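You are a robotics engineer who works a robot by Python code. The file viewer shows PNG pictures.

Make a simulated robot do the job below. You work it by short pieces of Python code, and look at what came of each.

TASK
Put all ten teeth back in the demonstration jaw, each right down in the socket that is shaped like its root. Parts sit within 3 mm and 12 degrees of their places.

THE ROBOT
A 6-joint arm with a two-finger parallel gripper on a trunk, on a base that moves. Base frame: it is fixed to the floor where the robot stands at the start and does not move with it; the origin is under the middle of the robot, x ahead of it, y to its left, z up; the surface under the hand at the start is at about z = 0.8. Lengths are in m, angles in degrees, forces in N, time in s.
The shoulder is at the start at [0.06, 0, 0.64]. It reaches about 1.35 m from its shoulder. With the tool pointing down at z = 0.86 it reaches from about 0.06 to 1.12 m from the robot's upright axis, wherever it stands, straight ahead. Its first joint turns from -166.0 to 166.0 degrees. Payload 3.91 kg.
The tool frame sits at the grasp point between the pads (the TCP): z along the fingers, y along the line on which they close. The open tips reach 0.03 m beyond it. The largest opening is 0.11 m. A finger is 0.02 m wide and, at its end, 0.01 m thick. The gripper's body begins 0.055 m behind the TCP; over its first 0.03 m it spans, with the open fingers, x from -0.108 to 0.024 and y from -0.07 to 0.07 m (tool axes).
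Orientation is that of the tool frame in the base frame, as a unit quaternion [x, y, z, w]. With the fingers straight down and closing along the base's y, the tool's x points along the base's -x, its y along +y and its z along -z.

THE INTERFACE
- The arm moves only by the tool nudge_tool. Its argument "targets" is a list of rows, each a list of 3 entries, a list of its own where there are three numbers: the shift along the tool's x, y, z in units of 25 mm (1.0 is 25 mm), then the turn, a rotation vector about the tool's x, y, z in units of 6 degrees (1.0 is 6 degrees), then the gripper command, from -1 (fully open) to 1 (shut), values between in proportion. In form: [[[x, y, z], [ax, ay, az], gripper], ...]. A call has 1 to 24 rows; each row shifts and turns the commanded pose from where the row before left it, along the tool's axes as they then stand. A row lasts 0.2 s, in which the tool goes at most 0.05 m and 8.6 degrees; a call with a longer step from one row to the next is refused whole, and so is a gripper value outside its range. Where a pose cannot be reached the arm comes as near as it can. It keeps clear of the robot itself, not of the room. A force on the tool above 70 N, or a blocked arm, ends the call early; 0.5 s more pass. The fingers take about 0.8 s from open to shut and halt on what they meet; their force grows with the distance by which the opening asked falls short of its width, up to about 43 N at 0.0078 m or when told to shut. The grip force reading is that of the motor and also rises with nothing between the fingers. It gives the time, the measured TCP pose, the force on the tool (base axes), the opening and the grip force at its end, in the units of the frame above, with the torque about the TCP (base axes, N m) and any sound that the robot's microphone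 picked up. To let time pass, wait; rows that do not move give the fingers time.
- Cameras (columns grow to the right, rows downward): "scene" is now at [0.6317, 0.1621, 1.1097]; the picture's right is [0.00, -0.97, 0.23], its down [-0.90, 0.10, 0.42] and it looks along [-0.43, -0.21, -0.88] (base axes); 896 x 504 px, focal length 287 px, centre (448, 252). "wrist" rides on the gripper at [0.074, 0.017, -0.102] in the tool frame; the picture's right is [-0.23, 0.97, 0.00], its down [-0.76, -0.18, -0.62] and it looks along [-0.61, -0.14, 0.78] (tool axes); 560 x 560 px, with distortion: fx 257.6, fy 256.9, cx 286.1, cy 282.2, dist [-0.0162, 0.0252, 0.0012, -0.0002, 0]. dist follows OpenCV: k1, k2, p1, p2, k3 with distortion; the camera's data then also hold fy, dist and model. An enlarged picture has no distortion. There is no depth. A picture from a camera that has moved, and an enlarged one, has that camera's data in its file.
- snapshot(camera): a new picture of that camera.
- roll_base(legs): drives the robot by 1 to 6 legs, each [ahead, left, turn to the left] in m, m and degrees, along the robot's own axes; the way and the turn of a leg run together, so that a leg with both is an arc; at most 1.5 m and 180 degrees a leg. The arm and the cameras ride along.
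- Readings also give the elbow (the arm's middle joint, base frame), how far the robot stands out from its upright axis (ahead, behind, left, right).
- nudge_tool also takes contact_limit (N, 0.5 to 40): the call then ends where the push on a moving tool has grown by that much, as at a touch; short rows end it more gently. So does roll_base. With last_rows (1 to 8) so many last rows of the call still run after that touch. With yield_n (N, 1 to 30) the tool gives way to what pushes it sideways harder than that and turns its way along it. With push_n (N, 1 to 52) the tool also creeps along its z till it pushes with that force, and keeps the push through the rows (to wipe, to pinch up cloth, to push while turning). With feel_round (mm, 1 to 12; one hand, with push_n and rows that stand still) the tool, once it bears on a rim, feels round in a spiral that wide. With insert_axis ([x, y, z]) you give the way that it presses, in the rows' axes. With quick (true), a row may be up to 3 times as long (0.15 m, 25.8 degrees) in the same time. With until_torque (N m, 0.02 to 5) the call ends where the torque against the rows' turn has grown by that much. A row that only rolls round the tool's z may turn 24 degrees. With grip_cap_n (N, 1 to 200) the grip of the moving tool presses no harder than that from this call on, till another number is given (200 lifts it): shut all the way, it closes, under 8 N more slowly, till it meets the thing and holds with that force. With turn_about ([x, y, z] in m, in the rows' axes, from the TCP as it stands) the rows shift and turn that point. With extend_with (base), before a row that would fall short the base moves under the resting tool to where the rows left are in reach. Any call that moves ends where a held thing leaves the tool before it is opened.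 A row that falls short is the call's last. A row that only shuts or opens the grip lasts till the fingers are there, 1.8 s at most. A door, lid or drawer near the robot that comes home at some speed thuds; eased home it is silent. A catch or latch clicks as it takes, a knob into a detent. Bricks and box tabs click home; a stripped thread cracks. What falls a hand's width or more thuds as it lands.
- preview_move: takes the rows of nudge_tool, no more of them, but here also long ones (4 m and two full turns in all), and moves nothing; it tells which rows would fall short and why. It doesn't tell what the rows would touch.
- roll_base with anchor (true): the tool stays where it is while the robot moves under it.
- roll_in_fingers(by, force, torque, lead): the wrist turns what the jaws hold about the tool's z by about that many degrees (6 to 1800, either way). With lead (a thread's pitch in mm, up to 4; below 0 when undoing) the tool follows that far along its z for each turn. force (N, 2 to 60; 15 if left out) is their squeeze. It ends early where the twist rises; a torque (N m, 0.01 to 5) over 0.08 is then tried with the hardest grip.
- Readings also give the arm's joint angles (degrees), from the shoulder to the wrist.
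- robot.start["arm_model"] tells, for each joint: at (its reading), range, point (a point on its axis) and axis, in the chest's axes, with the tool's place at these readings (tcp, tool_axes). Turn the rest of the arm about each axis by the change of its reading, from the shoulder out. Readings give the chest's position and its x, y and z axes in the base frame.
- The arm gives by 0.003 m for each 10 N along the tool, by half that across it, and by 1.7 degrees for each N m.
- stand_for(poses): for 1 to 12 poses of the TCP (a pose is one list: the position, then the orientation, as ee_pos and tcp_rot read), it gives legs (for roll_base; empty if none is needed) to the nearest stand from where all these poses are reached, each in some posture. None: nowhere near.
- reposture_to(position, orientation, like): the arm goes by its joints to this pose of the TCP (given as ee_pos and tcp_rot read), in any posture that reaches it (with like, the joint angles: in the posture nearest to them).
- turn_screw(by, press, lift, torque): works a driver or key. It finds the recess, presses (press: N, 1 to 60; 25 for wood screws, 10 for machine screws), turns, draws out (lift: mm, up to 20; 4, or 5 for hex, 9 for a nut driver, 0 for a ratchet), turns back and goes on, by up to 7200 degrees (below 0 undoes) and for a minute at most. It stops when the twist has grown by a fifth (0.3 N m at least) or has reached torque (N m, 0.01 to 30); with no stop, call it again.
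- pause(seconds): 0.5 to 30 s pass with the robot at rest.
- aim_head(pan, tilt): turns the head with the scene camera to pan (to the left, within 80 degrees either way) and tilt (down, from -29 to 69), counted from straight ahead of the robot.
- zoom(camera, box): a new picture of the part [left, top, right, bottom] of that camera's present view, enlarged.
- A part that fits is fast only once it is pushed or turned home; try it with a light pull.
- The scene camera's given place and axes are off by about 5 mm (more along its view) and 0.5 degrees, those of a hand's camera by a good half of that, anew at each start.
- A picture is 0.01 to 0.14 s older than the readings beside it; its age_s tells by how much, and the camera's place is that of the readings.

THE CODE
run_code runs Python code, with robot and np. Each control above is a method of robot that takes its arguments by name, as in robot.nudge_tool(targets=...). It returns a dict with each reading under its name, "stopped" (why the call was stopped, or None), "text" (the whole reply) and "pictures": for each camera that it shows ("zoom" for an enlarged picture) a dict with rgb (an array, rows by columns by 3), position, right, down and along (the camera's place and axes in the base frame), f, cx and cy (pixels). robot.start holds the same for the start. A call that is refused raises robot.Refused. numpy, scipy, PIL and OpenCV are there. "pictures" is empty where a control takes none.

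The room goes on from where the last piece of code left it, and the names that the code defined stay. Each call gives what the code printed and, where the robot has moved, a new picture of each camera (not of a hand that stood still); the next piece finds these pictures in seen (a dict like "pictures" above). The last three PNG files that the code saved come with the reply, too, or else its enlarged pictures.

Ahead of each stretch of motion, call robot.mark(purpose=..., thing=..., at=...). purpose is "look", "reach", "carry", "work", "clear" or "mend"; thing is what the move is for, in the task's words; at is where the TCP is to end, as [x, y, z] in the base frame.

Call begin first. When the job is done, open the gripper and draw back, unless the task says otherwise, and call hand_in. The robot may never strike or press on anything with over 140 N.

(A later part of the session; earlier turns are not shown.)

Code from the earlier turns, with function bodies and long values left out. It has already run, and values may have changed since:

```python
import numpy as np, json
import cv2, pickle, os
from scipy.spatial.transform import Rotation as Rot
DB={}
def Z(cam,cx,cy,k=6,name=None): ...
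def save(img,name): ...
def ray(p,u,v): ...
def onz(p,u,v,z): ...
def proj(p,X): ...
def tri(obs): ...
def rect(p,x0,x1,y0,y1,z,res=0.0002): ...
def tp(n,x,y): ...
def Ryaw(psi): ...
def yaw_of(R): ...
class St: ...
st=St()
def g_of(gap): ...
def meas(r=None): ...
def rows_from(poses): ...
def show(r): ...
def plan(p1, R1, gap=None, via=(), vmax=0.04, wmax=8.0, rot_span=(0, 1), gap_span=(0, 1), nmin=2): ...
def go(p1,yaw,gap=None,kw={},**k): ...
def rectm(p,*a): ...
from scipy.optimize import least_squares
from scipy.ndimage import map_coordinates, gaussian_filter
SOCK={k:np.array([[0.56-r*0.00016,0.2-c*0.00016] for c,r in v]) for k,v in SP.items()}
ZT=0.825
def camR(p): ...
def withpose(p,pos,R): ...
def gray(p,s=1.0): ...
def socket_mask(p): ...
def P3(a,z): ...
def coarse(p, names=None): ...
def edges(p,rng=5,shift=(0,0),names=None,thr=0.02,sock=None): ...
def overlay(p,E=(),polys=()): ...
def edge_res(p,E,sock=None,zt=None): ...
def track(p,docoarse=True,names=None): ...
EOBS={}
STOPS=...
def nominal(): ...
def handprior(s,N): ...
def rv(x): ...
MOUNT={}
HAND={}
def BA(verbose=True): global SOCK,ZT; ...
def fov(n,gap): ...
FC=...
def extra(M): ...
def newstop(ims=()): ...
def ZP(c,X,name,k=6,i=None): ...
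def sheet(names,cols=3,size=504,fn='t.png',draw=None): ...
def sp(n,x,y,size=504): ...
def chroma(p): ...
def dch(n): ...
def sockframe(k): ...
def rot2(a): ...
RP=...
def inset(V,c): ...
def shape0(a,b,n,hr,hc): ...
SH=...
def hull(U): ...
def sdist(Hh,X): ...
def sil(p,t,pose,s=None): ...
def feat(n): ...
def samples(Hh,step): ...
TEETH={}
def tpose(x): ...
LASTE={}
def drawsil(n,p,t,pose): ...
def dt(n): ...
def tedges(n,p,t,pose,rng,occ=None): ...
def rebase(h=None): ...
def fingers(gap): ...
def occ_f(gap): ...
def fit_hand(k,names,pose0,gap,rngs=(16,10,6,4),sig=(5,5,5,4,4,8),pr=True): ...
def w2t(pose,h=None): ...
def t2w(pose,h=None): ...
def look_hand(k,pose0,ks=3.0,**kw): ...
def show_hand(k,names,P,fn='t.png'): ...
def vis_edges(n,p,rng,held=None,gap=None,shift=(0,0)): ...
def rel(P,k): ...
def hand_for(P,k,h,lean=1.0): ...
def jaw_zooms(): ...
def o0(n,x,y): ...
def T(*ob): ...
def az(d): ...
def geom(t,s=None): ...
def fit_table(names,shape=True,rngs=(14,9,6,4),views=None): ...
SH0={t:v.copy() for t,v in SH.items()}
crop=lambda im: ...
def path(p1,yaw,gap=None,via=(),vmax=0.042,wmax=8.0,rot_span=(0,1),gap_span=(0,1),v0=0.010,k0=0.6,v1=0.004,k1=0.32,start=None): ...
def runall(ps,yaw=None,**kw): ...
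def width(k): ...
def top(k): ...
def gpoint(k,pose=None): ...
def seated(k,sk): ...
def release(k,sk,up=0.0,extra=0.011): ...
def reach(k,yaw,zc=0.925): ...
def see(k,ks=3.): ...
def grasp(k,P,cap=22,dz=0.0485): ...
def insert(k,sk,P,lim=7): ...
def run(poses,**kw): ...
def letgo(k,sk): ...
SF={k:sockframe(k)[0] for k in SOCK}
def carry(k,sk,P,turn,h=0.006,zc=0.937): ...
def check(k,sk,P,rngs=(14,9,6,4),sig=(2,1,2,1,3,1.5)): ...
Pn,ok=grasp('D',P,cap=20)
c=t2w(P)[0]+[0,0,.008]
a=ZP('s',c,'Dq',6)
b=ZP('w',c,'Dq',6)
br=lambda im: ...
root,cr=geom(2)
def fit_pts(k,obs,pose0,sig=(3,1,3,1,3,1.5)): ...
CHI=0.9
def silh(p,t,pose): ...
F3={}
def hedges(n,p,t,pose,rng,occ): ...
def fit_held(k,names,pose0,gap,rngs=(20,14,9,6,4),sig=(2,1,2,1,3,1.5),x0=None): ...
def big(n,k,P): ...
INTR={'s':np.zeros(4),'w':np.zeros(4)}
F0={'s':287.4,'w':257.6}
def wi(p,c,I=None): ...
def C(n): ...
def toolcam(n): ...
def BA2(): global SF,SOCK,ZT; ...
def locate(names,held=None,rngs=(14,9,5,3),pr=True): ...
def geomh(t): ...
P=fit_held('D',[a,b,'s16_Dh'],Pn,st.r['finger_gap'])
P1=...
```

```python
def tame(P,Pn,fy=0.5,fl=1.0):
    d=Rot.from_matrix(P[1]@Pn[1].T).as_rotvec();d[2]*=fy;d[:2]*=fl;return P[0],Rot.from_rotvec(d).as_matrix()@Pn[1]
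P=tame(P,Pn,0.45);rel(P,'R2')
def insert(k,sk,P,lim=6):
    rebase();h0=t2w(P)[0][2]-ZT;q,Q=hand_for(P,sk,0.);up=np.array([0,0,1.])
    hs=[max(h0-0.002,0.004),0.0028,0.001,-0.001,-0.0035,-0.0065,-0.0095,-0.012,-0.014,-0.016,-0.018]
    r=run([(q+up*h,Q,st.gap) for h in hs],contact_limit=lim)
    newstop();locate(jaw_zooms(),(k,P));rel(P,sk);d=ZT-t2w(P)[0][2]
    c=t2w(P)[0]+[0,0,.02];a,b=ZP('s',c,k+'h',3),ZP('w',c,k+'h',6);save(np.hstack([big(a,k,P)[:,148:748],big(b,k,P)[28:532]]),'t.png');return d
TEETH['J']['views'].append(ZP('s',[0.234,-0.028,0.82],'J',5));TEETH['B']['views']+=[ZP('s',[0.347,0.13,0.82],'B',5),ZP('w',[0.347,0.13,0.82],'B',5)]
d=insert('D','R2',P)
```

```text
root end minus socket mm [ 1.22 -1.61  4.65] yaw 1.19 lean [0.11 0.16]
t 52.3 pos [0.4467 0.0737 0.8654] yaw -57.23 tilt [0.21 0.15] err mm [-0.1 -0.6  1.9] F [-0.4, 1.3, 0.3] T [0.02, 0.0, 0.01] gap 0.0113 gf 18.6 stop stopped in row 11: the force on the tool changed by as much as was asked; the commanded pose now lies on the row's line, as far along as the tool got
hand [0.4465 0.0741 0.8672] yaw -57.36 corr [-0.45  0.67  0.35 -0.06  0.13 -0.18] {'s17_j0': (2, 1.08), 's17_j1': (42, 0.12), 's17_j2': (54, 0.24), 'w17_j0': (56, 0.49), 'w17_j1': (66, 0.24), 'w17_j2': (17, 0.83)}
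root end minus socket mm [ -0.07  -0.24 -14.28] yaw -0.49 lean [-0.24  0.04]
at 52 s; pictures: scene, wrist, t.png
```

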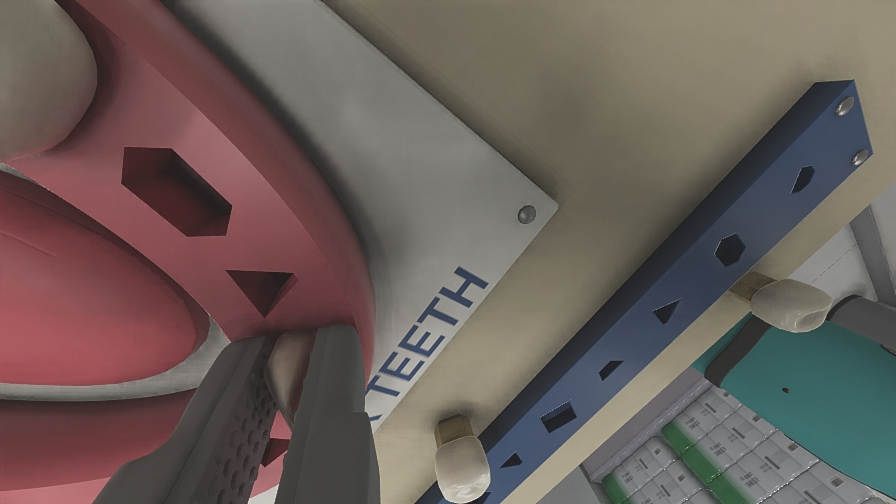

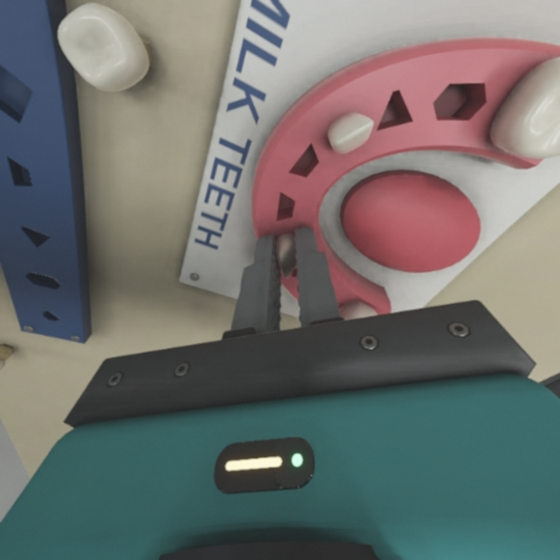

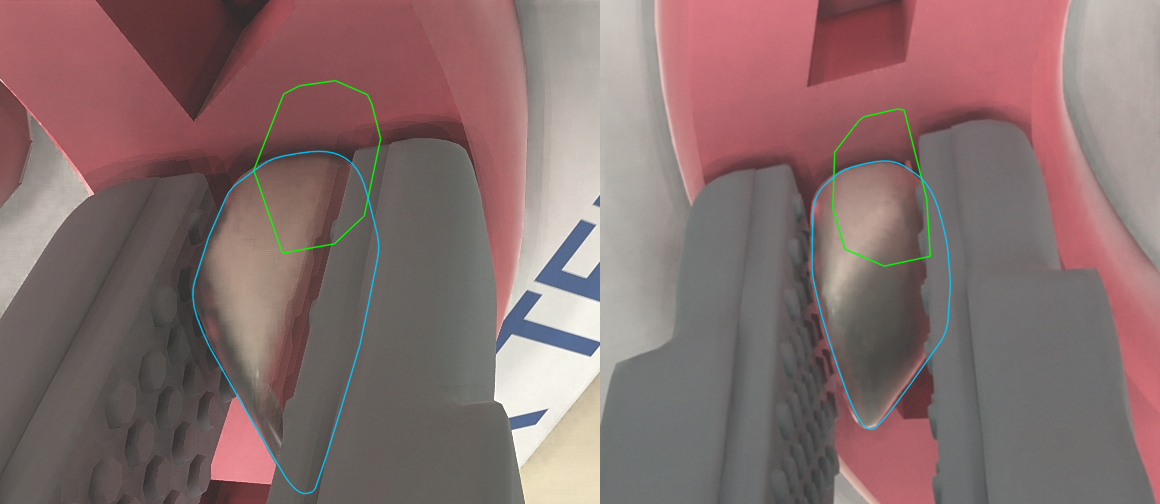

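```python
for t in (3,4): SH0[t]=SH[t].copy()
fit_table(['E','F'],rngs=(10,6,4,3));fit_table(['B','J'],rngs=(10,6,4,3))
sheet(['s15_E','w15_E','s15_F','w15_F']+TEETH['B']['views'][2:]+TEETH['J']['views'][1:],cols=4,size=500,draw=dt)
```

```text
E [  0.4823  -0.1234 -66.9818   0.8002] {'0': [0.2, -0.1, -0.1], '1': [0.3, 0.4, 0.0], '15': [-0.5, 0.1, 0.6], '4': [-0.0, -0.2, -0.1], '7': [0.0, -0.2, -0.2]} cost 0.108 n 1230
F [  0.5648  -0.1798 188.2292   0.8001] {'0': [0.5, -0.1, -0.1], '15': [-0.9, 0.7, 0.8], '4': [0.4, -0.5, -0.4]} cost 0.108 n 1230
[ 0.44  1.54  1.   14.81 28.82  2.7  -0.01] [ 9.2 10.1 10.5 10.2  7.7  3.8  1.3] [8.3 8.9 8.8 8.  4.8 2.6 1. ] [-0.8 -0.8 -0.8 -0.5  0.7  1.4  1.7]
B [ 0.3471  0.1299 44.801   0.8001] {'0': [0.2, 0.1, 0.0], '1': [0.0, 0.0, -0.1], '12': [-0.2, -0.5, 0.1], '14': [0.0, -0.1, -0.1], '16': [-0.1, 0.5, 0.3]} cost 0.082 n 930
J [ 0.2341 -0.0279 49.4014  0.8   ] {'16': [0.1, 0.3, 0.4], '2': [-0.1, -0.3, -0.4]} cost 0.082 n 930
[ 0.61  1.5   1.   14.25 21.    2.76  0.01] [11.6 13.  13.3 13.5 13.  11.9  8.4] [ 8.5 10.6 10.9 10.9 10.5  9.7  8.5] [ 0. -0.  0.  0. -0. -0.  0.]
at 52 s; pictures: t.png
```

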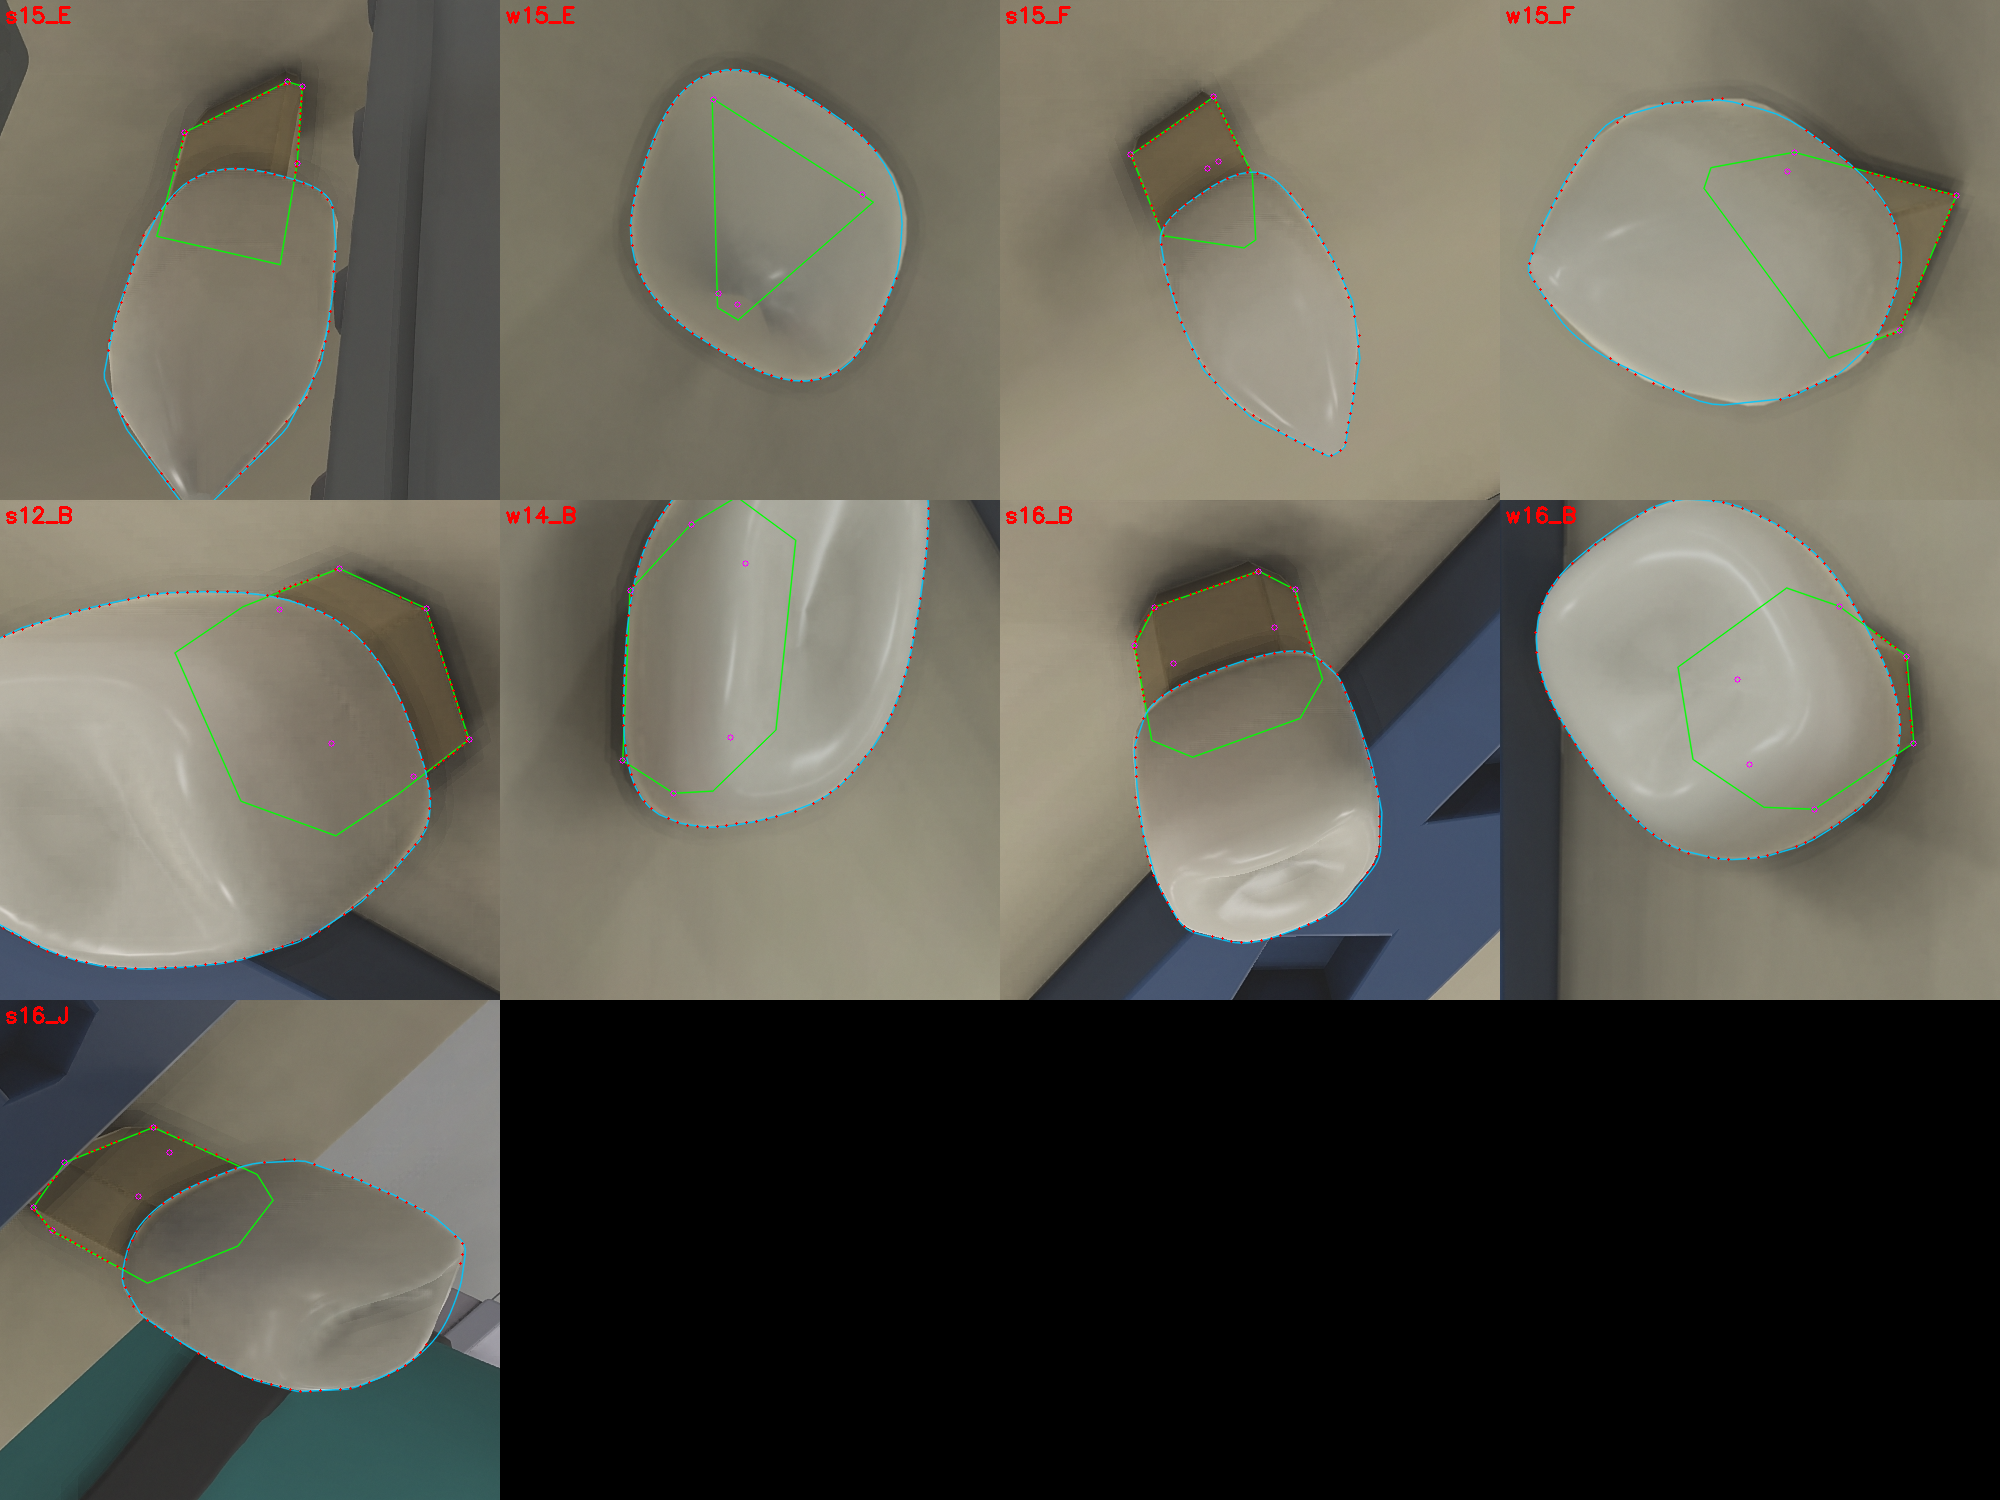

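```python
letgo('D','R2')
reach('E',-67.0);P=see('E',3.5)
```

```text
t 53.0 pos [0.4464 0.0746 0.8657] yaw -57.23 tilt [0.16 0.05] err mm [-0.1  0.5 -1.5] F [0.7, -0.1, 0.1] T [0.03, -0.05, 0.0] gap 0.0231 gf 0.0 stop None
11 rows
t 55.8 pos [ 0.4829 -0.1226  0.8806] yaw -66.65 tilt [ 0.   -0.41] err mm [1.3 1.1 1. ] F [0.2, -1.0, 1.0] T [0.02, 0.02, 0.02] gap 0.0312 gf 0.1 stop None
in hand: root end [-0.56 -0.5  79.88] grip pt [-0.66 -0.65 57.88] lean x,y deg [-0.26 -0.41] yaw in tool 179.60 sd [0.05 0.04 0.09 0.14 0.2  0.67] cost 0.101 [[17, 62], [4, 38]]
world [ 0.4831 -0.1237  0.8   ] yaw -66.21 map [  0.4823  -0.1234 -66.9818   0.8002]
at 56 s; pictures: scene, wrist, t.png
```

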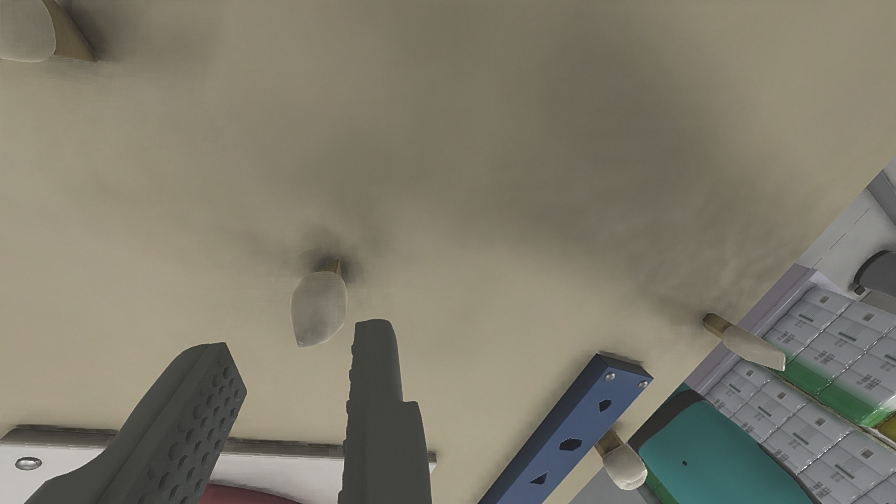

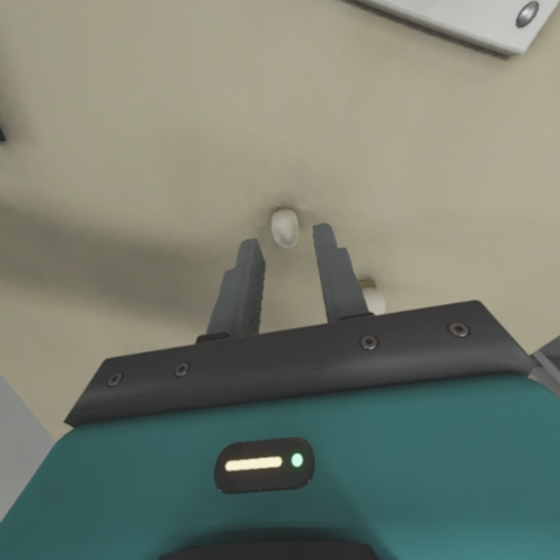

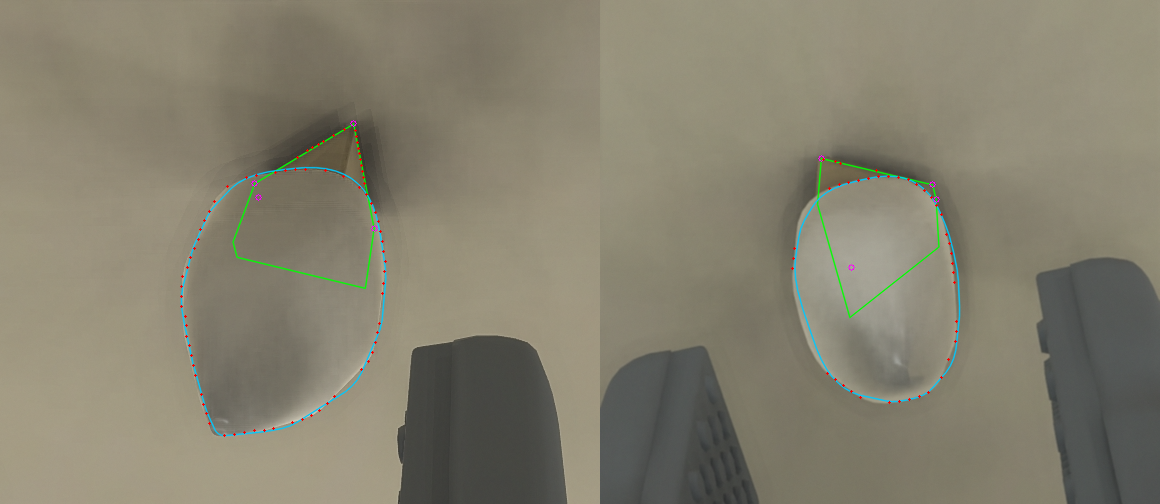

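```python
def reg(A,B,box):
    l,t,r,b=box;f=lambda im:cv2.GaussianBlur(np.log(im[t:b,l:r].astype(np.float32).mean(2)+10),(0,0),1.0)
    a,c=f(A),f(B);a-=cv2.GaussianBlur(a,(0,0),5);c-=cv2.GaussianBlur(c,(0,0),5)
    w=np.eye(2,3,dtype=np.float32)
    try: cc,w=cv2.findTransformECC(a,c,w,cv2.MOTION_TRANSLATION,(3,100,1e-6),None,1)
    except Exception as e: return None
    return np.round([w[0,2],w[1,2]],2).tolist()
for i in STOPS:
    B=STOPS[i]['given']['w']['rgb'];A=STOPS[4]['given']['w']['rgb']
    print(i,round(yaw_of(HAND[i][1])),[reg(A,B,bx) for bx in ((100,365,130,395),(166,354,196,384),(352,326,386,360),(440,312,478,348),(205,430,325,500))])
```

```text
0 0 [[0.019999999552965164, -0.009999999776482582], [0.05999999865889549, 0.10999999940395355], [-0.029999999329447746, 0.05999999865889549], [-0.10999999940395355, 0.09000000357627869], [0.03999999910593033, -0.019999999552965164]]
1 -15 [[-0.009999999776482582, 0.05999999865889549], [0.009999999776482582, -0.05999999865889549], [0.07999999821186066, 0.03999999910593033], [-0.009999999776482582, 0.07000000029802322], [-0.009999999776482582, -0.009999999776482582]]
2 -28 [[-0.18000000715255737, 0.11999999731779099], [0.05999999865889549, 0.15000000596046448], [0.07999999821186066, 0.11999999731779099], [0.05000000074505806, 0.03999999910593033], [0.029999999329447746, -0.009999999776482582]]
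3 -26 [[-0.11999999731779099, 0.11999999731779099], [0.019999999552965164, 0.10999999940395355], [0.05999999865889549, 0.09000000357627869], [0.05999999865889549, 0.03999999910593033], [0.029999999329447746, -0.009999999776482582]]
4 -14 [[0.0, 0.0], [-0.0, -0.0], [-0.0, -0.0], [0.0, 0.0], [0.0, -0.0]]
5 -15 [[0.03999999910593033, -0.05000000074505806], [0.05999999865889549, -0.019999999552965164], [0.019999999552965164, -0.029999999329447746], [0.009999999776482582, 0.009999999776482582], [-0.019999999552965164, 0.0]]
6 -15 [[-0.05999999865889549, -0.05000000074505806], [0.009999999776482582, -0.009999999776482582], [-0.009999999776482582, 0.019999999552965164], [-0.029999999329447746, 0.009999999776482582], [-0.0, -0.0]]
7 -15 [[-0.05000000074505806, -0.07000000029802322], [0.0, 0.009999999776482582], [-0.0, 0.019999999552965164], [-0.019999999552965164, 0.029999999329447746], [-0.009999999776482582, -0.0]]
8 -15 [[-0.019999999552965164, -0.09000000357627869], [-0.009999999776482582, -0.019999999552965164], [-0.009999999776482582, 0.019999999552965164], [-0.019999999552965164, 0.019999999552965164], [-0.009999999776482582, 0.0]]
9 4 [[-0.05000000074505806, 0.07000000029802322], [0.11999999731779099, 0.12999999523162842], [0.1599999964237213, -0.10000000149011612], [0.10000000149011612, 0.009999999776482582], [0.029999999329447746, 0.029999999329447746]]
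10 6 [[-0.019999999552965164, 0.10999999940395355], [0.07999999821186066, 0.11999999731779099], [0.009999999776482582, 0.019999999552965164], [-0.10999999940395355, 0.0], [0.0, 0.009999999776482582]]
11 7 [[0.009999999776482582, 0.009999999776482582], [0.07000000029802322, 0.1599999964237213], [0.019999999552965164, -0.0], [-0.07999999821186066, -0.0], [0.009999999776482582, 0.0]]
12 48 [[-0.10999999940395355, -0.10999999940395355], [-0.03999999910593033, -0.07999999821186066], [0.11999999731779099, -0.10999999940395355], [0.1599999964237213, -0.1899999976158142], [0.03999999910593033, 0.019999999552965164]]
13 49 [[-0.10999999940395355, -0.14000000059604645], [-0.09000000357627869, -0.07000000029802322], [0.029999999329447746, -0.05999999865889549], [0.03999999910593033, -0.18000000715255737], [0.0, 0.019999999552965164]]
14 48 [[-0.11999999731779099, -0.15000000596046448], [-0.09000000357627869, -0.07000000029802322], [0.11999999731779099, -0.09000000357627869], [0.05000000074505806, -0.14000000059604645], [0.009999999776482582, 0.009999999776482582]]
15 63 [[0.07000000029802322, -0.019999999552965164], [0.07999999821186066, 0.019999999552965164], [0.10000000149011612, -0.20000000298023224], [0.009999999776482582, -0.1899999976158142], [0.009999999776482582, 0.03999999910593033]]
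16 -56 [[-0.019999999552965164, 0.2199999988079071], [-0.009999999776482582, 0.27000001072883606], [-0.10999999940395355, 0.2199999988079071], [-0.12999999523162842, 0.11999999731779099], [-0.009999999776482582, 0.0]]
17 -57 [[-0.10000000149011612, 0.17000000178813934], [0.029999999329447746, 0.30000001192092896], [-0.09000000357627869, 0.1899999976158142], [-0.12999999523162842, 0.1599999964237213], [-0.019999999552965164, 0.009999999776482582]]
18 -67 [[-0.07000000029802322, 0.07000000029802322], [0.03999999910593033, 0.30000001192092896], [-0.14000000059604645, 0.18000000715255737], [-0.07999999821186066, 0.10999999940395355], [-0.019999999552965164, 0.029999999329447746]]
at 56 s; pictures: none, as the robot has not moved
```

```python
print([r.get('head pan, tilt') for r in st.log])
def warp_to(p,q):
    k=q['f']/p['f'];M=np.array([[k,0,q['cx']-k*p['cx']+.5*(k-1)],[0,k,q['cy']-k*p['cy']+.5*(k-1)]]);return cv2.warpAffine(p['rgb'],M,q['rgb'].shape[1::-1],flags=cv2.INTER_CUBIC)
for cam,(u,v),bx in (('wrist',(286,228),(180,160,380,400)),('scene',(320,305),(330,100,570,420))):
    k=6 if cam=='wrist' else 3.5;q=Z(cam,u,v,k)
    for du,dv in ((0.25,0),(.5,.25),(.75,.5),(1,.75),(5.3,-4.2),(-10,3)):
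        p=Z(cam,u+du,v+dv,k);print(cam,du,dv,p['cx'],p['cy'],p['f'],np.round(reg(q['rgb'],warp_to(p,q),bx),2))
for i in STOPS:
    s,w=STOPS[i]['given']['s'],STOPS[i]['given']['w'];Rr=camR(w).T@camR(s)
    if i==0:R00=Rr
    print(i,Rot.from_matrix(Rr@R00.T).as_rotvec(degrees=True).round(2),(camR(w).T@(s['position']-w['position'])*1e3).round(1))
save(np.zeros((8,8,3),np.uint8),'z.png')
```

```text
[[-13.4, 25.6], [-13.4, 25.6], [-13.4, 25.6], [-13.4, 25.6], [-13.4, 25.6], [-13.4, 25.6], [-13.4, 25.6], [-13.4, 25.6], [-13.4, 25.6], [-13.4, 25.6], [-13.4, 25.6], [-13.4, 25.6], [-13.4, 25.6], [-13.4, 25.6], [-13.4, 25.6], [-13.4, 25.6], [-13.4, 25.6], [-13.4, 25.6], [-13.4, 25.6], [-13.4, 25.6], [-13.4, 25.6], [-13.4, 25.6], [-13.4, 25.6], [-13.4, 25.6], [-13.4, 25.6]]
wrist 0.25 0 278.9 604.4 1533.7 [0.06 0.  ]
wrist 0.5 0.25 277.5 603.5 1535.1 [-0.24 -0.14]
wrist 0.75 0.5 275.8 601.6 1533.7 [ 0.02 -0.11]
wrist 1 0.75 274.4 600.7 1536.3 [-0.05 -0.14]
wrist 5.3 -4.2 248.8 629.8 1533.7 [-0.08 -0.02]
wrist -10 3 340.3 586.7 1533.7 [ 0.04 -0.11]
scene 0.25 0 895.3 66.5 1005.9 [-0.02  0.01]
scene 0.5 0.25 894.2 65.8 1005.9 [ 0.06 -0.02]
scene 0.75 0.5 893.2 64.8 1005.9 [-0.05 -0.04]
scene 1 0.75 892.5 63.7 1005.9 [0.02 0.  ]
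scene 5.3 -4.2 877.4 81.2 1005.9 [0.05 0.09]
scene -10 3 931.0 56.0 1005.9 [-0.02  0.05]
0 [0. 0. 0.] [ -4.4  75.3 142.1]
1 [0.15 0.02 0.07] [ -4.4  73.2 141.5]
2 [0.1  0.04 0.09] [ -5.1  73.1 141.2]
3 [ 0.16 -0.12 -0.01] [ -4.   71.8 141.1]
4 [ 0.13 -0.03  0.01] [ -4.6  73.1 141.6]
5 [ 0.13 -0.07  0.01] [ -4.7  73.4 143. ]
6 [0.08 0.01 0.11] [ -4.8  74.2 140.6]
7 [0.08 0.01 0.11] [ -4.7  74.3 140.6]
8 [ 0.01  0.03 -0.03] [ -4.   74.5 142. ]
9 [ 0.09 -0.04  0.02] [ -5.2  72.9 141.7]
10 [ 0.15 -0.06  0.14] [ -5.8  74.8 141.5]
11 [0.01 0.08 0.06] [ -3.7  73.9 141.9]
12 [0.11 0.   0.13] [ -5.7  74.5 142.1]
13 [0.07 0.05 0.08] [ -4.8  74.9 142.3]
14 [ 0.09 -0.03  0.02] [ -5.1  73.  142.5]
15 [ 0.19 -0.01  0.04] [ -6.8  74.4 142.7]
16 [ 0.11  0.02 -0.02] [ -4.3  73.5 140.6]
17 [0.18 0.03 0.16] [ -5.5  71.3 141.5]
18 [ 0.13 -0.04  0.1 ] [ -6.3  73.4 141.1]
at 56 s; pictures: z.png
```

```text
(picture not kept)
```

```python
DS={}
def mount(n):
    m=MOUNT[n[0]];i=int(n[1:].split('_')[0])
    return (m[0],rv(DS[i])@m[1]) if n[0]=='s' and i in DS else m
def C(n):
    h=HAND[int(n[1:].split('_')[0])];m=mount(n);return withpose(wi(DB[n],n[0]),h[0]+h[1]@m[0],h[1]@m[1])
def toolcam(n): return withpose(wi(DB[n],n[0]),*mount(n))
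def textobs(n,p,held,rng): return []
def locate(names,held=None,rngs=(14,9,5,3),pr=True):
    i=st.i;h0=handprior(STOPS[i],nominal());x=np.zeros(9)
    def H(x):return h0[0]+x[:3]*1e-3,rv(x[3:6])@h0[1]
    def cam(n,x):h=H(x);m=MOUNT[n[0]];return withpose(wi(DB[n],n[0]),h[0]+h[1]@m[0],h[1]@(rv(x[6:])@m[1] if n[0]=='s' else m[1]))
    for n in names:gray(DB[n])
    for rng in rngs:
        E={n:vis_edges(n,cam(n,x),rng,held) for n in names};TX={n:textobs(n,cam(n,x),held,rng) for n in names if '_t' in n}
        def f(x):
            r=[edge_res(cam(n,x),E[n]) for n in names]+[(proj(cam(n,x),np.array([o[0] for o in v]))-np.array([o[1] for o in v])).ravel() for n,v in TX.items() if v]
            r=np.concatenate(r)/(0.6+rng/6);return np.r_[np.sign(r)*np.sqrt(np.log1p(r*r)),x[:3]/.6,x[3:6]/.15,x[6:]/.1]
        s=least_squares(f,x);x=s.x
    HAND[i]=H(x);DS[i]=x[6:];EOBS.update(E);STOPS[i]['ims']=[n for n in names if E[n]]
    if pr:print('hand',HAND[i][0],'yaw %.2f'%yaw_of(HAND[i][1]),'corr',x.round(2),{n:(len(E[n]),round(float(np.median(np.abs(edge_res(cam(n,x),E[n])))),2)) for n in names if E[n]},{n:(len(v),round(float(np.median(np.abs(proj(cam(n,x),np.array([o[0] for o in v]))-np.array([o[1] for o in v])))),2)) for n,v in TX.items() if v})
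def text_zooms():
    out=[]
    for c in 'sw':
        p=C('%s%d_full'%(c,st.i));H,W=p['rgb'].shape[:2]
        for j,X in enumerate(([0.411,0.14,0.804],[0.406,0.075,0.804])):
            if (np.array(X)-p['position'])@p['along']<0.03:continue
            u=proj(p,np.array(X))[0]
            if 0<u[0]<W and 0<u[1]<(H if c=='s' else 330):out.append(ZP(c,X,'t%d'%j,3.))
    return out
def check(k,sk,Pn,rngs=(20,14,9,6,4),sig=(2,1,2,1,3,1.5)):
    newstop();X=t2w(Pn)[0];names=[ZP('s',X+[0,0,.016],k+'h',3),ZP('w',X+[0,0,.014],k+'h',6)]
    if TEETH[k]['t']<4: names.append(ZP('s',X+[0,0,.008],k+'r',5))
    P=fit_held(k,names,Pn,st.r['finger_gap'],rngs=rngs,sig=sig);locate(jaw_zooms()+names+text_zooms(),(k,P))
    P=fit_held(k,names,Pn,st.r['finger_gap'],rngs=rngs,sig=sig);rel(P,sk)
    save(np.hstack([big(names[-1] if len(names)>2 else names[0],k,P)[:,148:748],big(names[1],k,P)[28:532]]),'t.png');return P
Pn,ok=grasp('E',P,cap=20)
if ok:
    carry('E','L3',Pn,99,h=0.008);P=check('E','L3',Pn)
```

```text
6 rows
t 58.2 pos [ 0.4813 -0.1244  0.8476] yaw -66.17 tilt [-0.    0.41] err mm [-1.1 -0.3 -0.9] F [0.3, -0.3, -0.2] T [-0.01, 0.0, 0.01] gap 0.0164 gf 17.0 stop None
width 0.0177240983590204
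turn 98.5 to yaw 32.3
18 rows
t 62.2 pos [0.4691 0.1532 0.8908] yaw 32.05 tilt [0.08 0.14] err mm [-0.1 -0.3  1.5] F [-0.2, 0.0, 0.4] T [0.0, 0.0, 0.01] gap 0.0164 gf 16.5 stop None
held: root end [ 0.02  0.44 47.73] grip pt [ 0.5   0.49 25.74] lean [1.24 0.13] yaw 179.54 cost 0.103 [[38, 37], [17, 26], [60, 52]]
hand [0.4686 0.153  0.8906] yaw 32.15 corr [-0.21  0.24 -0.05 -0.07 -0.02  0.04 -0.05 -0.03 -0.05] {'s19_j0': (95, 0.16), 's19_j1': (61, 0.18), 's19_j2': (49, 0.17), 's19_j3': (79, 0.13), 'w19_j0': (61, 0.06), 'w19_j1': (91, 0.09), 's19_Eh': (49, 0.14), 'w19_Eh': (9, 0.3), 's19_Er': (24, 0.46), 's19_t0': (49, 0.14), 's19_t1': (75, 0.18), 'w19_t0': (42, 0.07), 'w19_t1': (78, 0.08)} {}
held: root end [ 0.03  0.47 47.76] grip pt [ 0.5   0.5  25.76] lean [1.23 0.07] yaw 179.54 cost 0.111 [[37, 34], [19, 31], [58, 54]]
root end minus socket mm [-0.28 -0.8  10.02] yaw 0.29 lean [-1.18 -0.63]
at 62 s; pictures: scene, wrist, t.png
```

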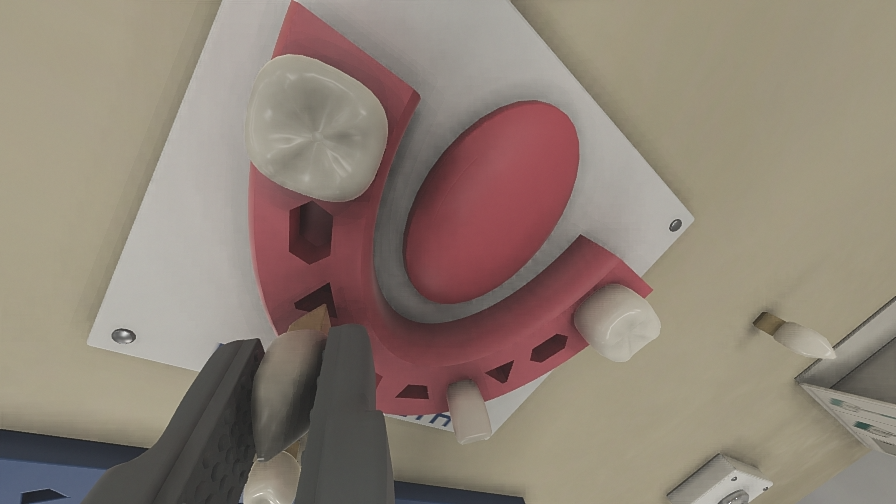

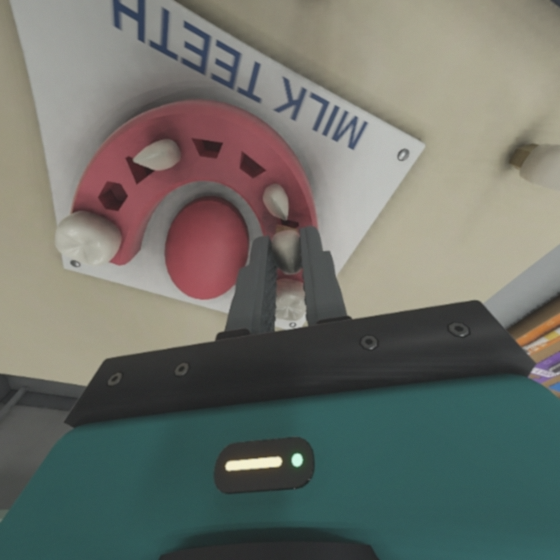

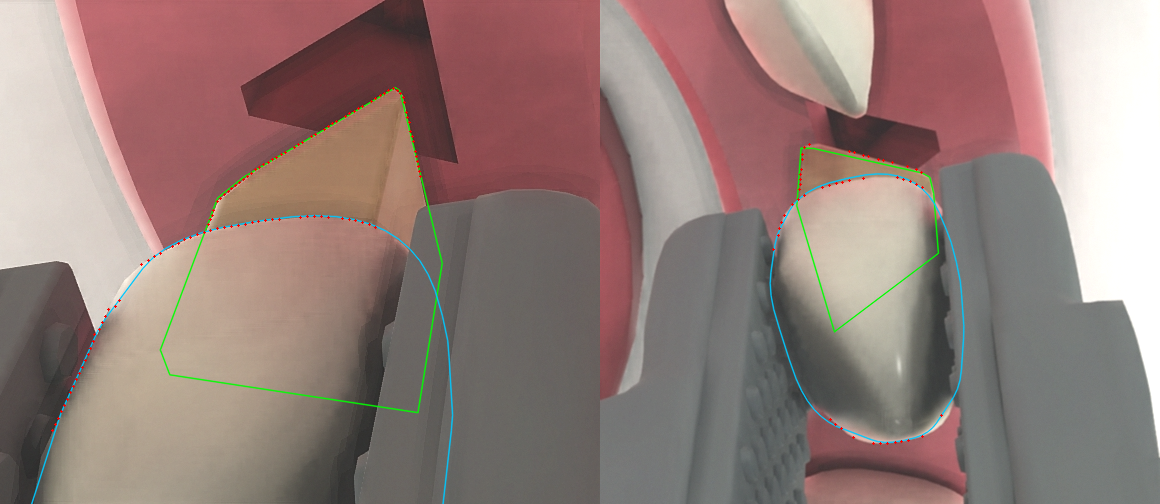

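```python
TEETH['A']['views'].append(ZP('w',[0.383,0.291,0.82],'A',5))
P=tame(P,Pn,0.7,0.6);d=insert('E','L3',P)
```

```text
t 65.1 pos [0.4707 0.1547 0.8655] yaw 32.05 tilt [-0.41 -0.24] err mm [1.2 0.5 3. ] F [-0.1, 1.0, 1.4] T [-0.03, 0.0, -0.02] gap 0.0164 gf 16.7 stop stopped in row 11: the force on the tool changed by as much as was asked; the commanded pose now lies on the row's line, as far along as the tool got
hand [0.4693 0.1543 0.866 ] yaw 32.15 corr [-0.28  0.13  0.09 -0.06 -0.02  0.08 -0.06 -0.01 -0.05] {'s20_j0': (72, 0.18), 's20_j1': (34, 0.19), 's20_j2': (15, 0.11), 's20_j3': (67, 0.1), 'w20_j0': (64, 0.07), 'w20_j1': (72, 0.12), 'w20_j2': (69, 0.06)} {}
root end minus socket mm [ -0.02   0.29 -14.51] yaw 0.16 lean [-0.27 -0.2 ]
at 65 s; pictures: scene, wrist, t.png
```

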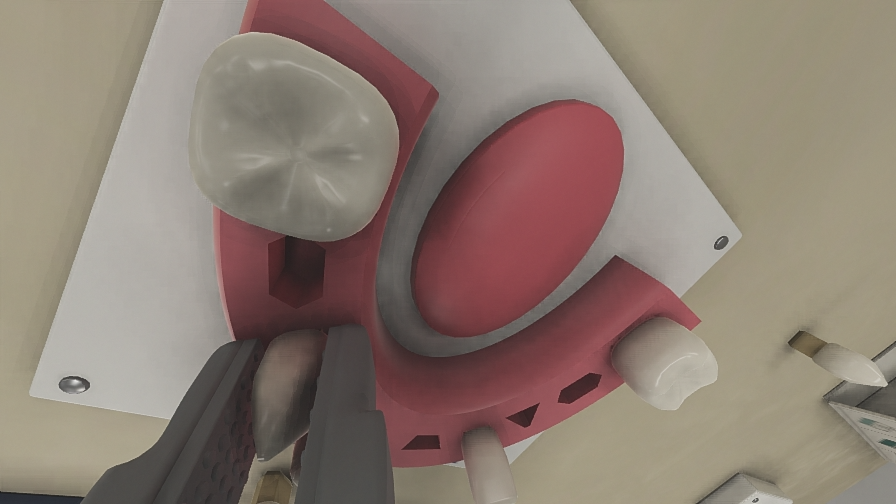

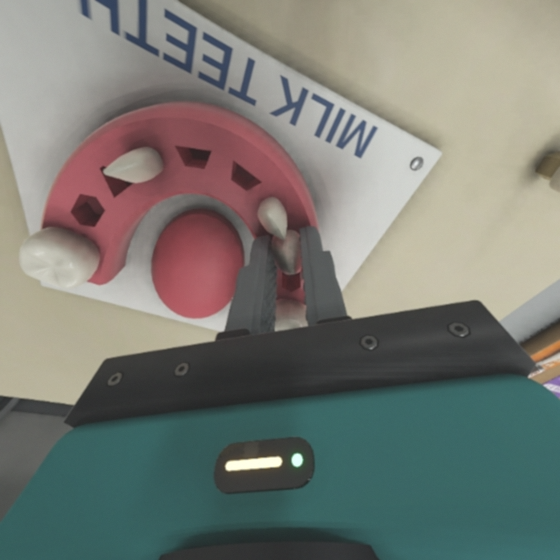

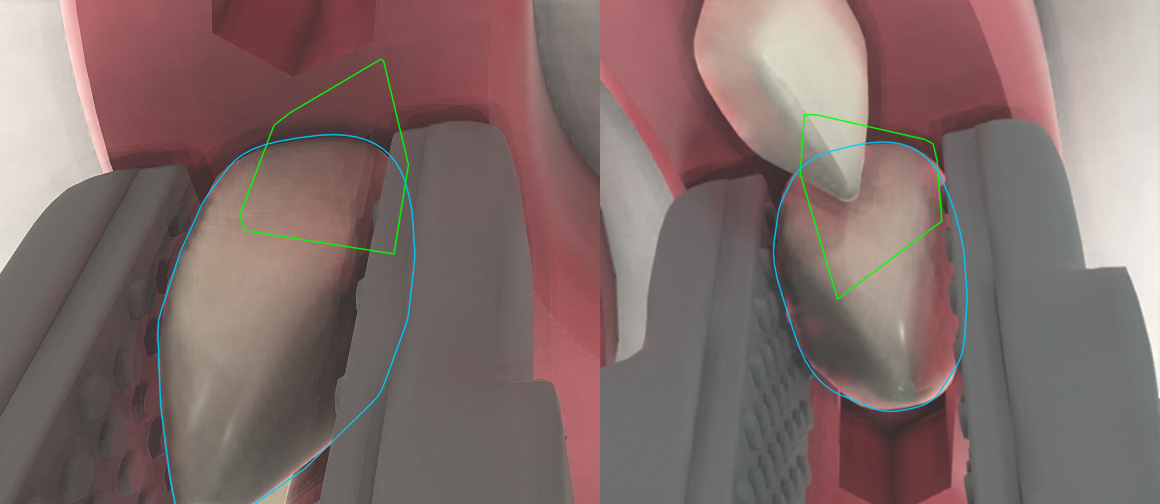

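```python
text_zooms()
letgo('E','L3')
reach('B',44.8);P=see('B',3.)
```

```text
t 65.7 pos [0.4707 0.1544 0.8672] yaw 32.05 tilt [-0.52 -0.27] err mm [1.4 0.1 1.2] F [0.8, 0.3, 0.7] T [0.0, 0.03, -0.01] gap 0.0286 gf 0.1 stop None
10 rows
t 68.2 pos [0.3466 0.1291 0.8737] yaw 44.67 tilt [-0.26  0.02] err mm [-0.5 -0.8  2.5] F [0.5, -0.3, 0.8] T [0.0, -0.04, 0.01] gap 0.0364 gf 0.1 stop None
in hand: root end [-0.34 -0.12 73.22] grip pt [-0.27 -0.06 51.22] lean x,y deg [0.19 0.16] yaw in tool -179.82 sd [0.04 0.03 0.06 0.14 0.18 0.4 ] cost 0.030 [[25, 76], [18, 66]]
world [0.3465 0.1298 0.8003] yaw 44.51 map [ 0.3471  0.1299 44.801   0.8001]
at 68 s; pictures: scene, wrist, t.png
```

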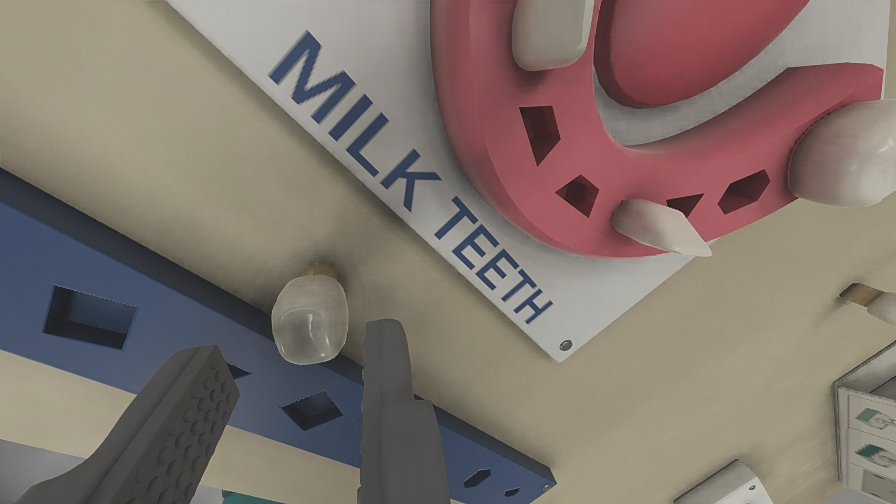

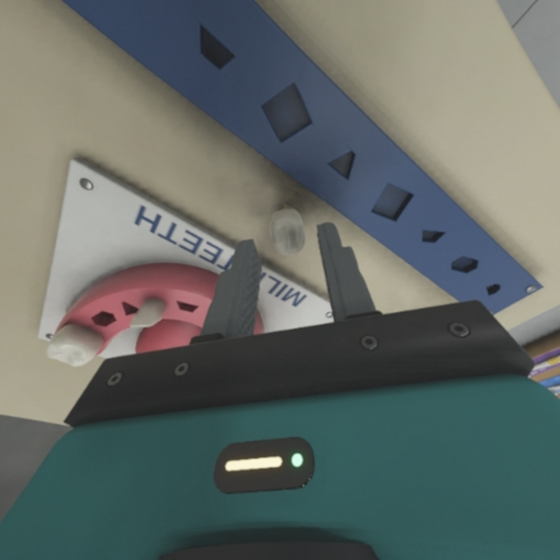

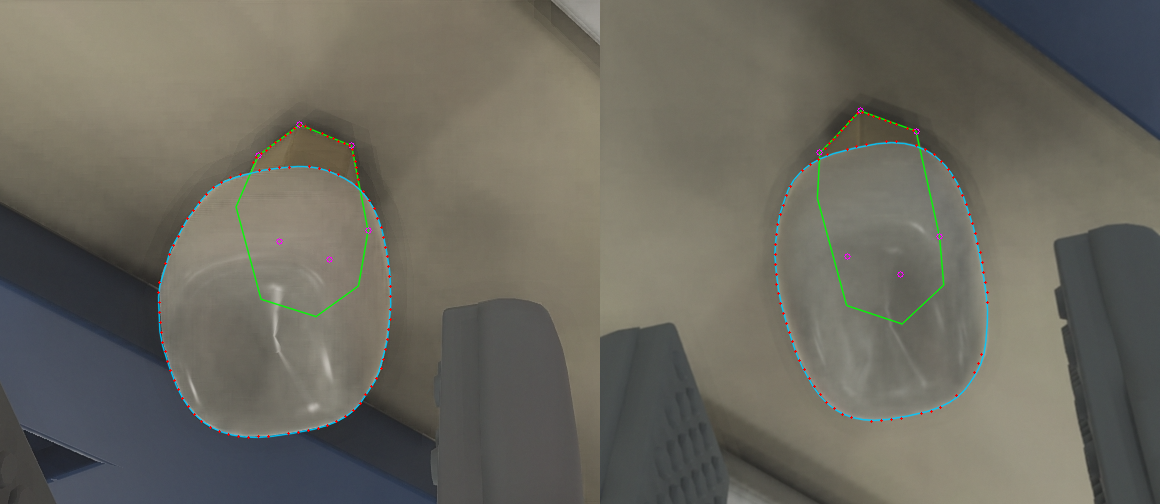

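```python
h_=HAND[st.i];locate(jaw_zooms()+text_zooms());P,names=look_hand('B',P,3.,sig=(3,3,1.5,.3,.3,3),rngs=(6,4));print(t2w(P)[0])
Pn,ok=grasp('B',P,cap=22,dz=0.049)
if ok:
    carry('B','L4',Pn,-26,h=0.010);P=check('B','L4',Pn)
```

```text
hand [0.3471 0.1296 0.8728] yaw 44.71 corr [ 0.58  0.04 -0.79 -0.   -0.01  0.02  0.04  0.08  0.  ] {'s21_j0': (99, 0.22), 's21_j1': (57, 0.22), 'w21_j0': (68, 0.25), 'w21_j1': (67, 0.26), 's21_t0': (22, 0.21), 's21_t1': (28, 0.2), 'w21_t0': (22, 0.32), 'w21_t1': (63, 0.29)} {}
in hand: root end [ 0.06  0.25 73.01] grip pt [ 0.11  0.28 51.01] lean x,y deg [0.13 0.08] yaw in tool -179.90 sd [0.04 0.03 0.06 0.14 0.18 0.42] cost 0.034 [[24, 76], [16, 70]]
[0.3466 0.1298 0.7998]
6 rows
t 70.5 pos [0.3473 0.1292 0.8489] yaw 44.67 tilt [0. 0.] err mm [ 0.7 -0.6  0.1] F [-1.4, -0.4, 0.2] T [0.0, 0.0, -0.03] gap 0.0203 gf 20.2 stop None
width 0.021877664138942925
turn -25.9 to yaw 18.8
13 rows
t 73.4 pos [0.494  0.1661 0.8924] yaw 18.75 tilt [-0.34 -0.06] err mm [0.1 0.9 0.6] F [-0.7, -0.3, -0.5] T [0.0, -0.02, 0.02] gap 0.0201 gf 20.0 stop None
held: root end [-0.32 -0.07 49.07] grip pt [-0.01  0.08 27.07] lean [0.81 0.39] yaw 179.92 cost 0.095 [[41, 51], [26, 55]]
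hand [0.494  0.1654 0.8916] yaw 18.77 corr [-0.   -0.66 -0.34  0.02 -0.12  0.05 -0.02 -0.01 -0.01] {'s22_j0': (95, 0.1), 's22_j1': (8, 0.1), 's22_j2': (85, 0.08), 'w22_j0': (111, 0.07), 'w22_j1': (21, 0.14), 'w22_j2': (83, 0.08), 's22_Bh': (35, 0.12), 'w22_Bh': (17, 0.23), 's22_t0': (37, 0.12), 's22_t1': (95, 0.09), 'w22_t0': (43, 0.06), 'w22_t1': (76, 0.07)} {}
held: root end [-0.26 -0.03 49.08] grip pt [-0.01  0.09 27.08] lean [0.66 0.31] yaw 179.87 cost 0.090 [[42, 46], [20, 54]]
root end minus socket mm [0.21 0.29 9.74] yaw 0.14 lean [-0.56  0.11]
at 73 s; pictures: scene, wrist, t.png
```

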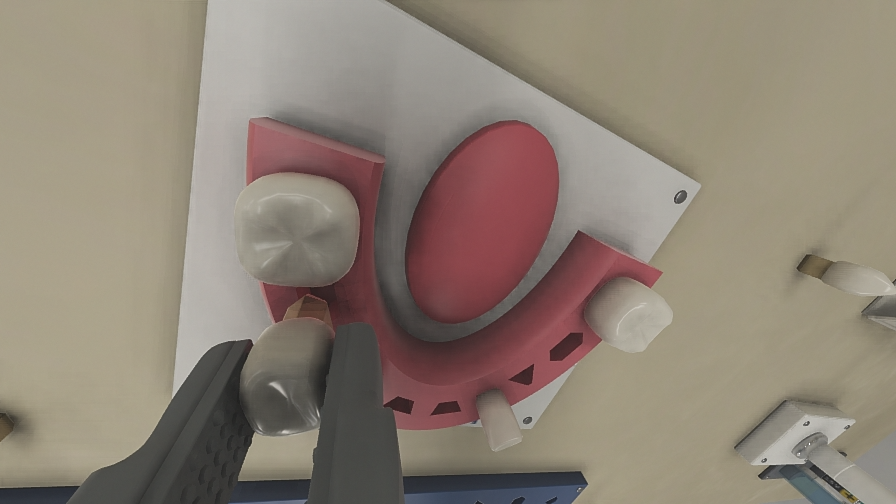

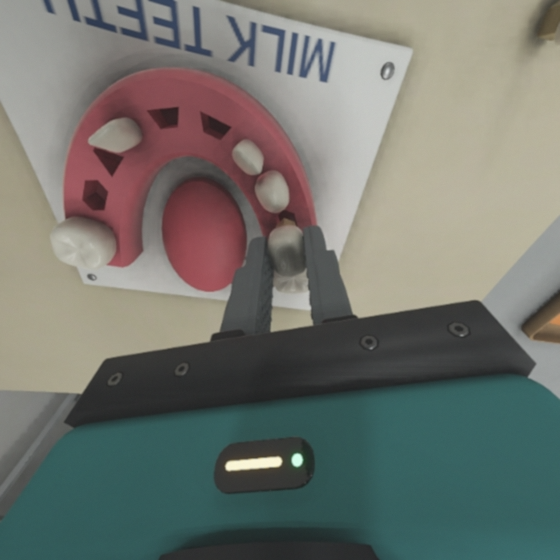

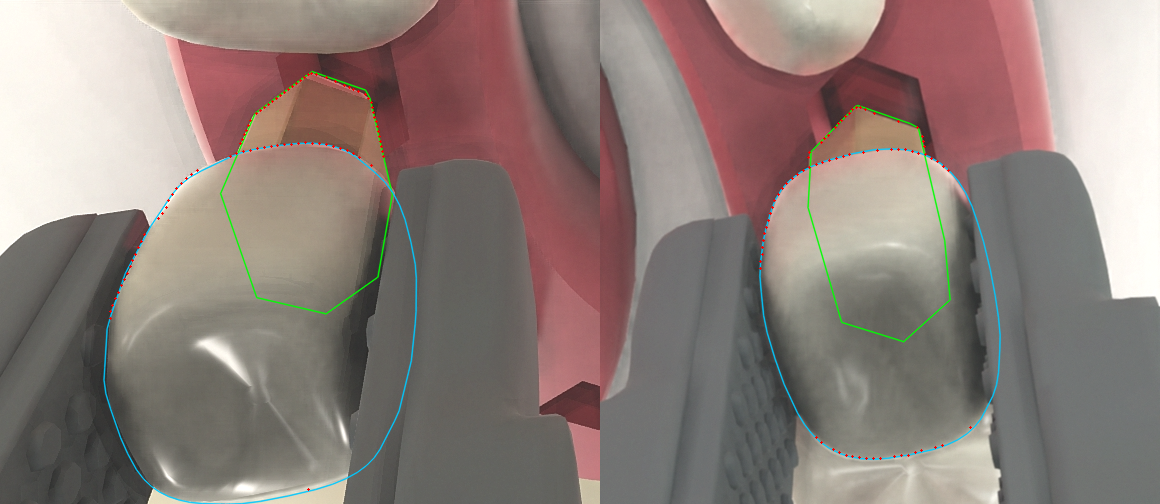

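```python
P=tame(P,Pn,0.7,0.6);d=insert('B','L4',P)
```

```text
t 76.3 pos [0.4942 0.165  0.8667] yaw 18.75 tilt [-0.24  0.08] err mm [ 0.2 -0.1  2.8] F [-0.2, 1.4, 0.6] T [0.06, -0.01, -0.03] gap 0.0201 gf 20.3 stop stopped in row 11: the force on the tool changed by as much as was asked; the commanded pose now lies on the row's line, as far along as the tool got
hand [0.4935 0.165  0.8673] yaw 18.77 corr [-0.43 -0.14  0.04  0.04 -0.04  0.    0.01 -0.04 -0.01] {'s23_j0': (96, 0.07), 's23_j2': (76, 0.07), 'w23_j0': (111, 0.09), 'w23_j2': (75, 0.09)} {}
root end minus socket mm [ -0.21  -0.03 -14.56] yaw 0.10 lean [-0.28 -0.07]
at 76 s; pictures: scene, wrist, t.png
```

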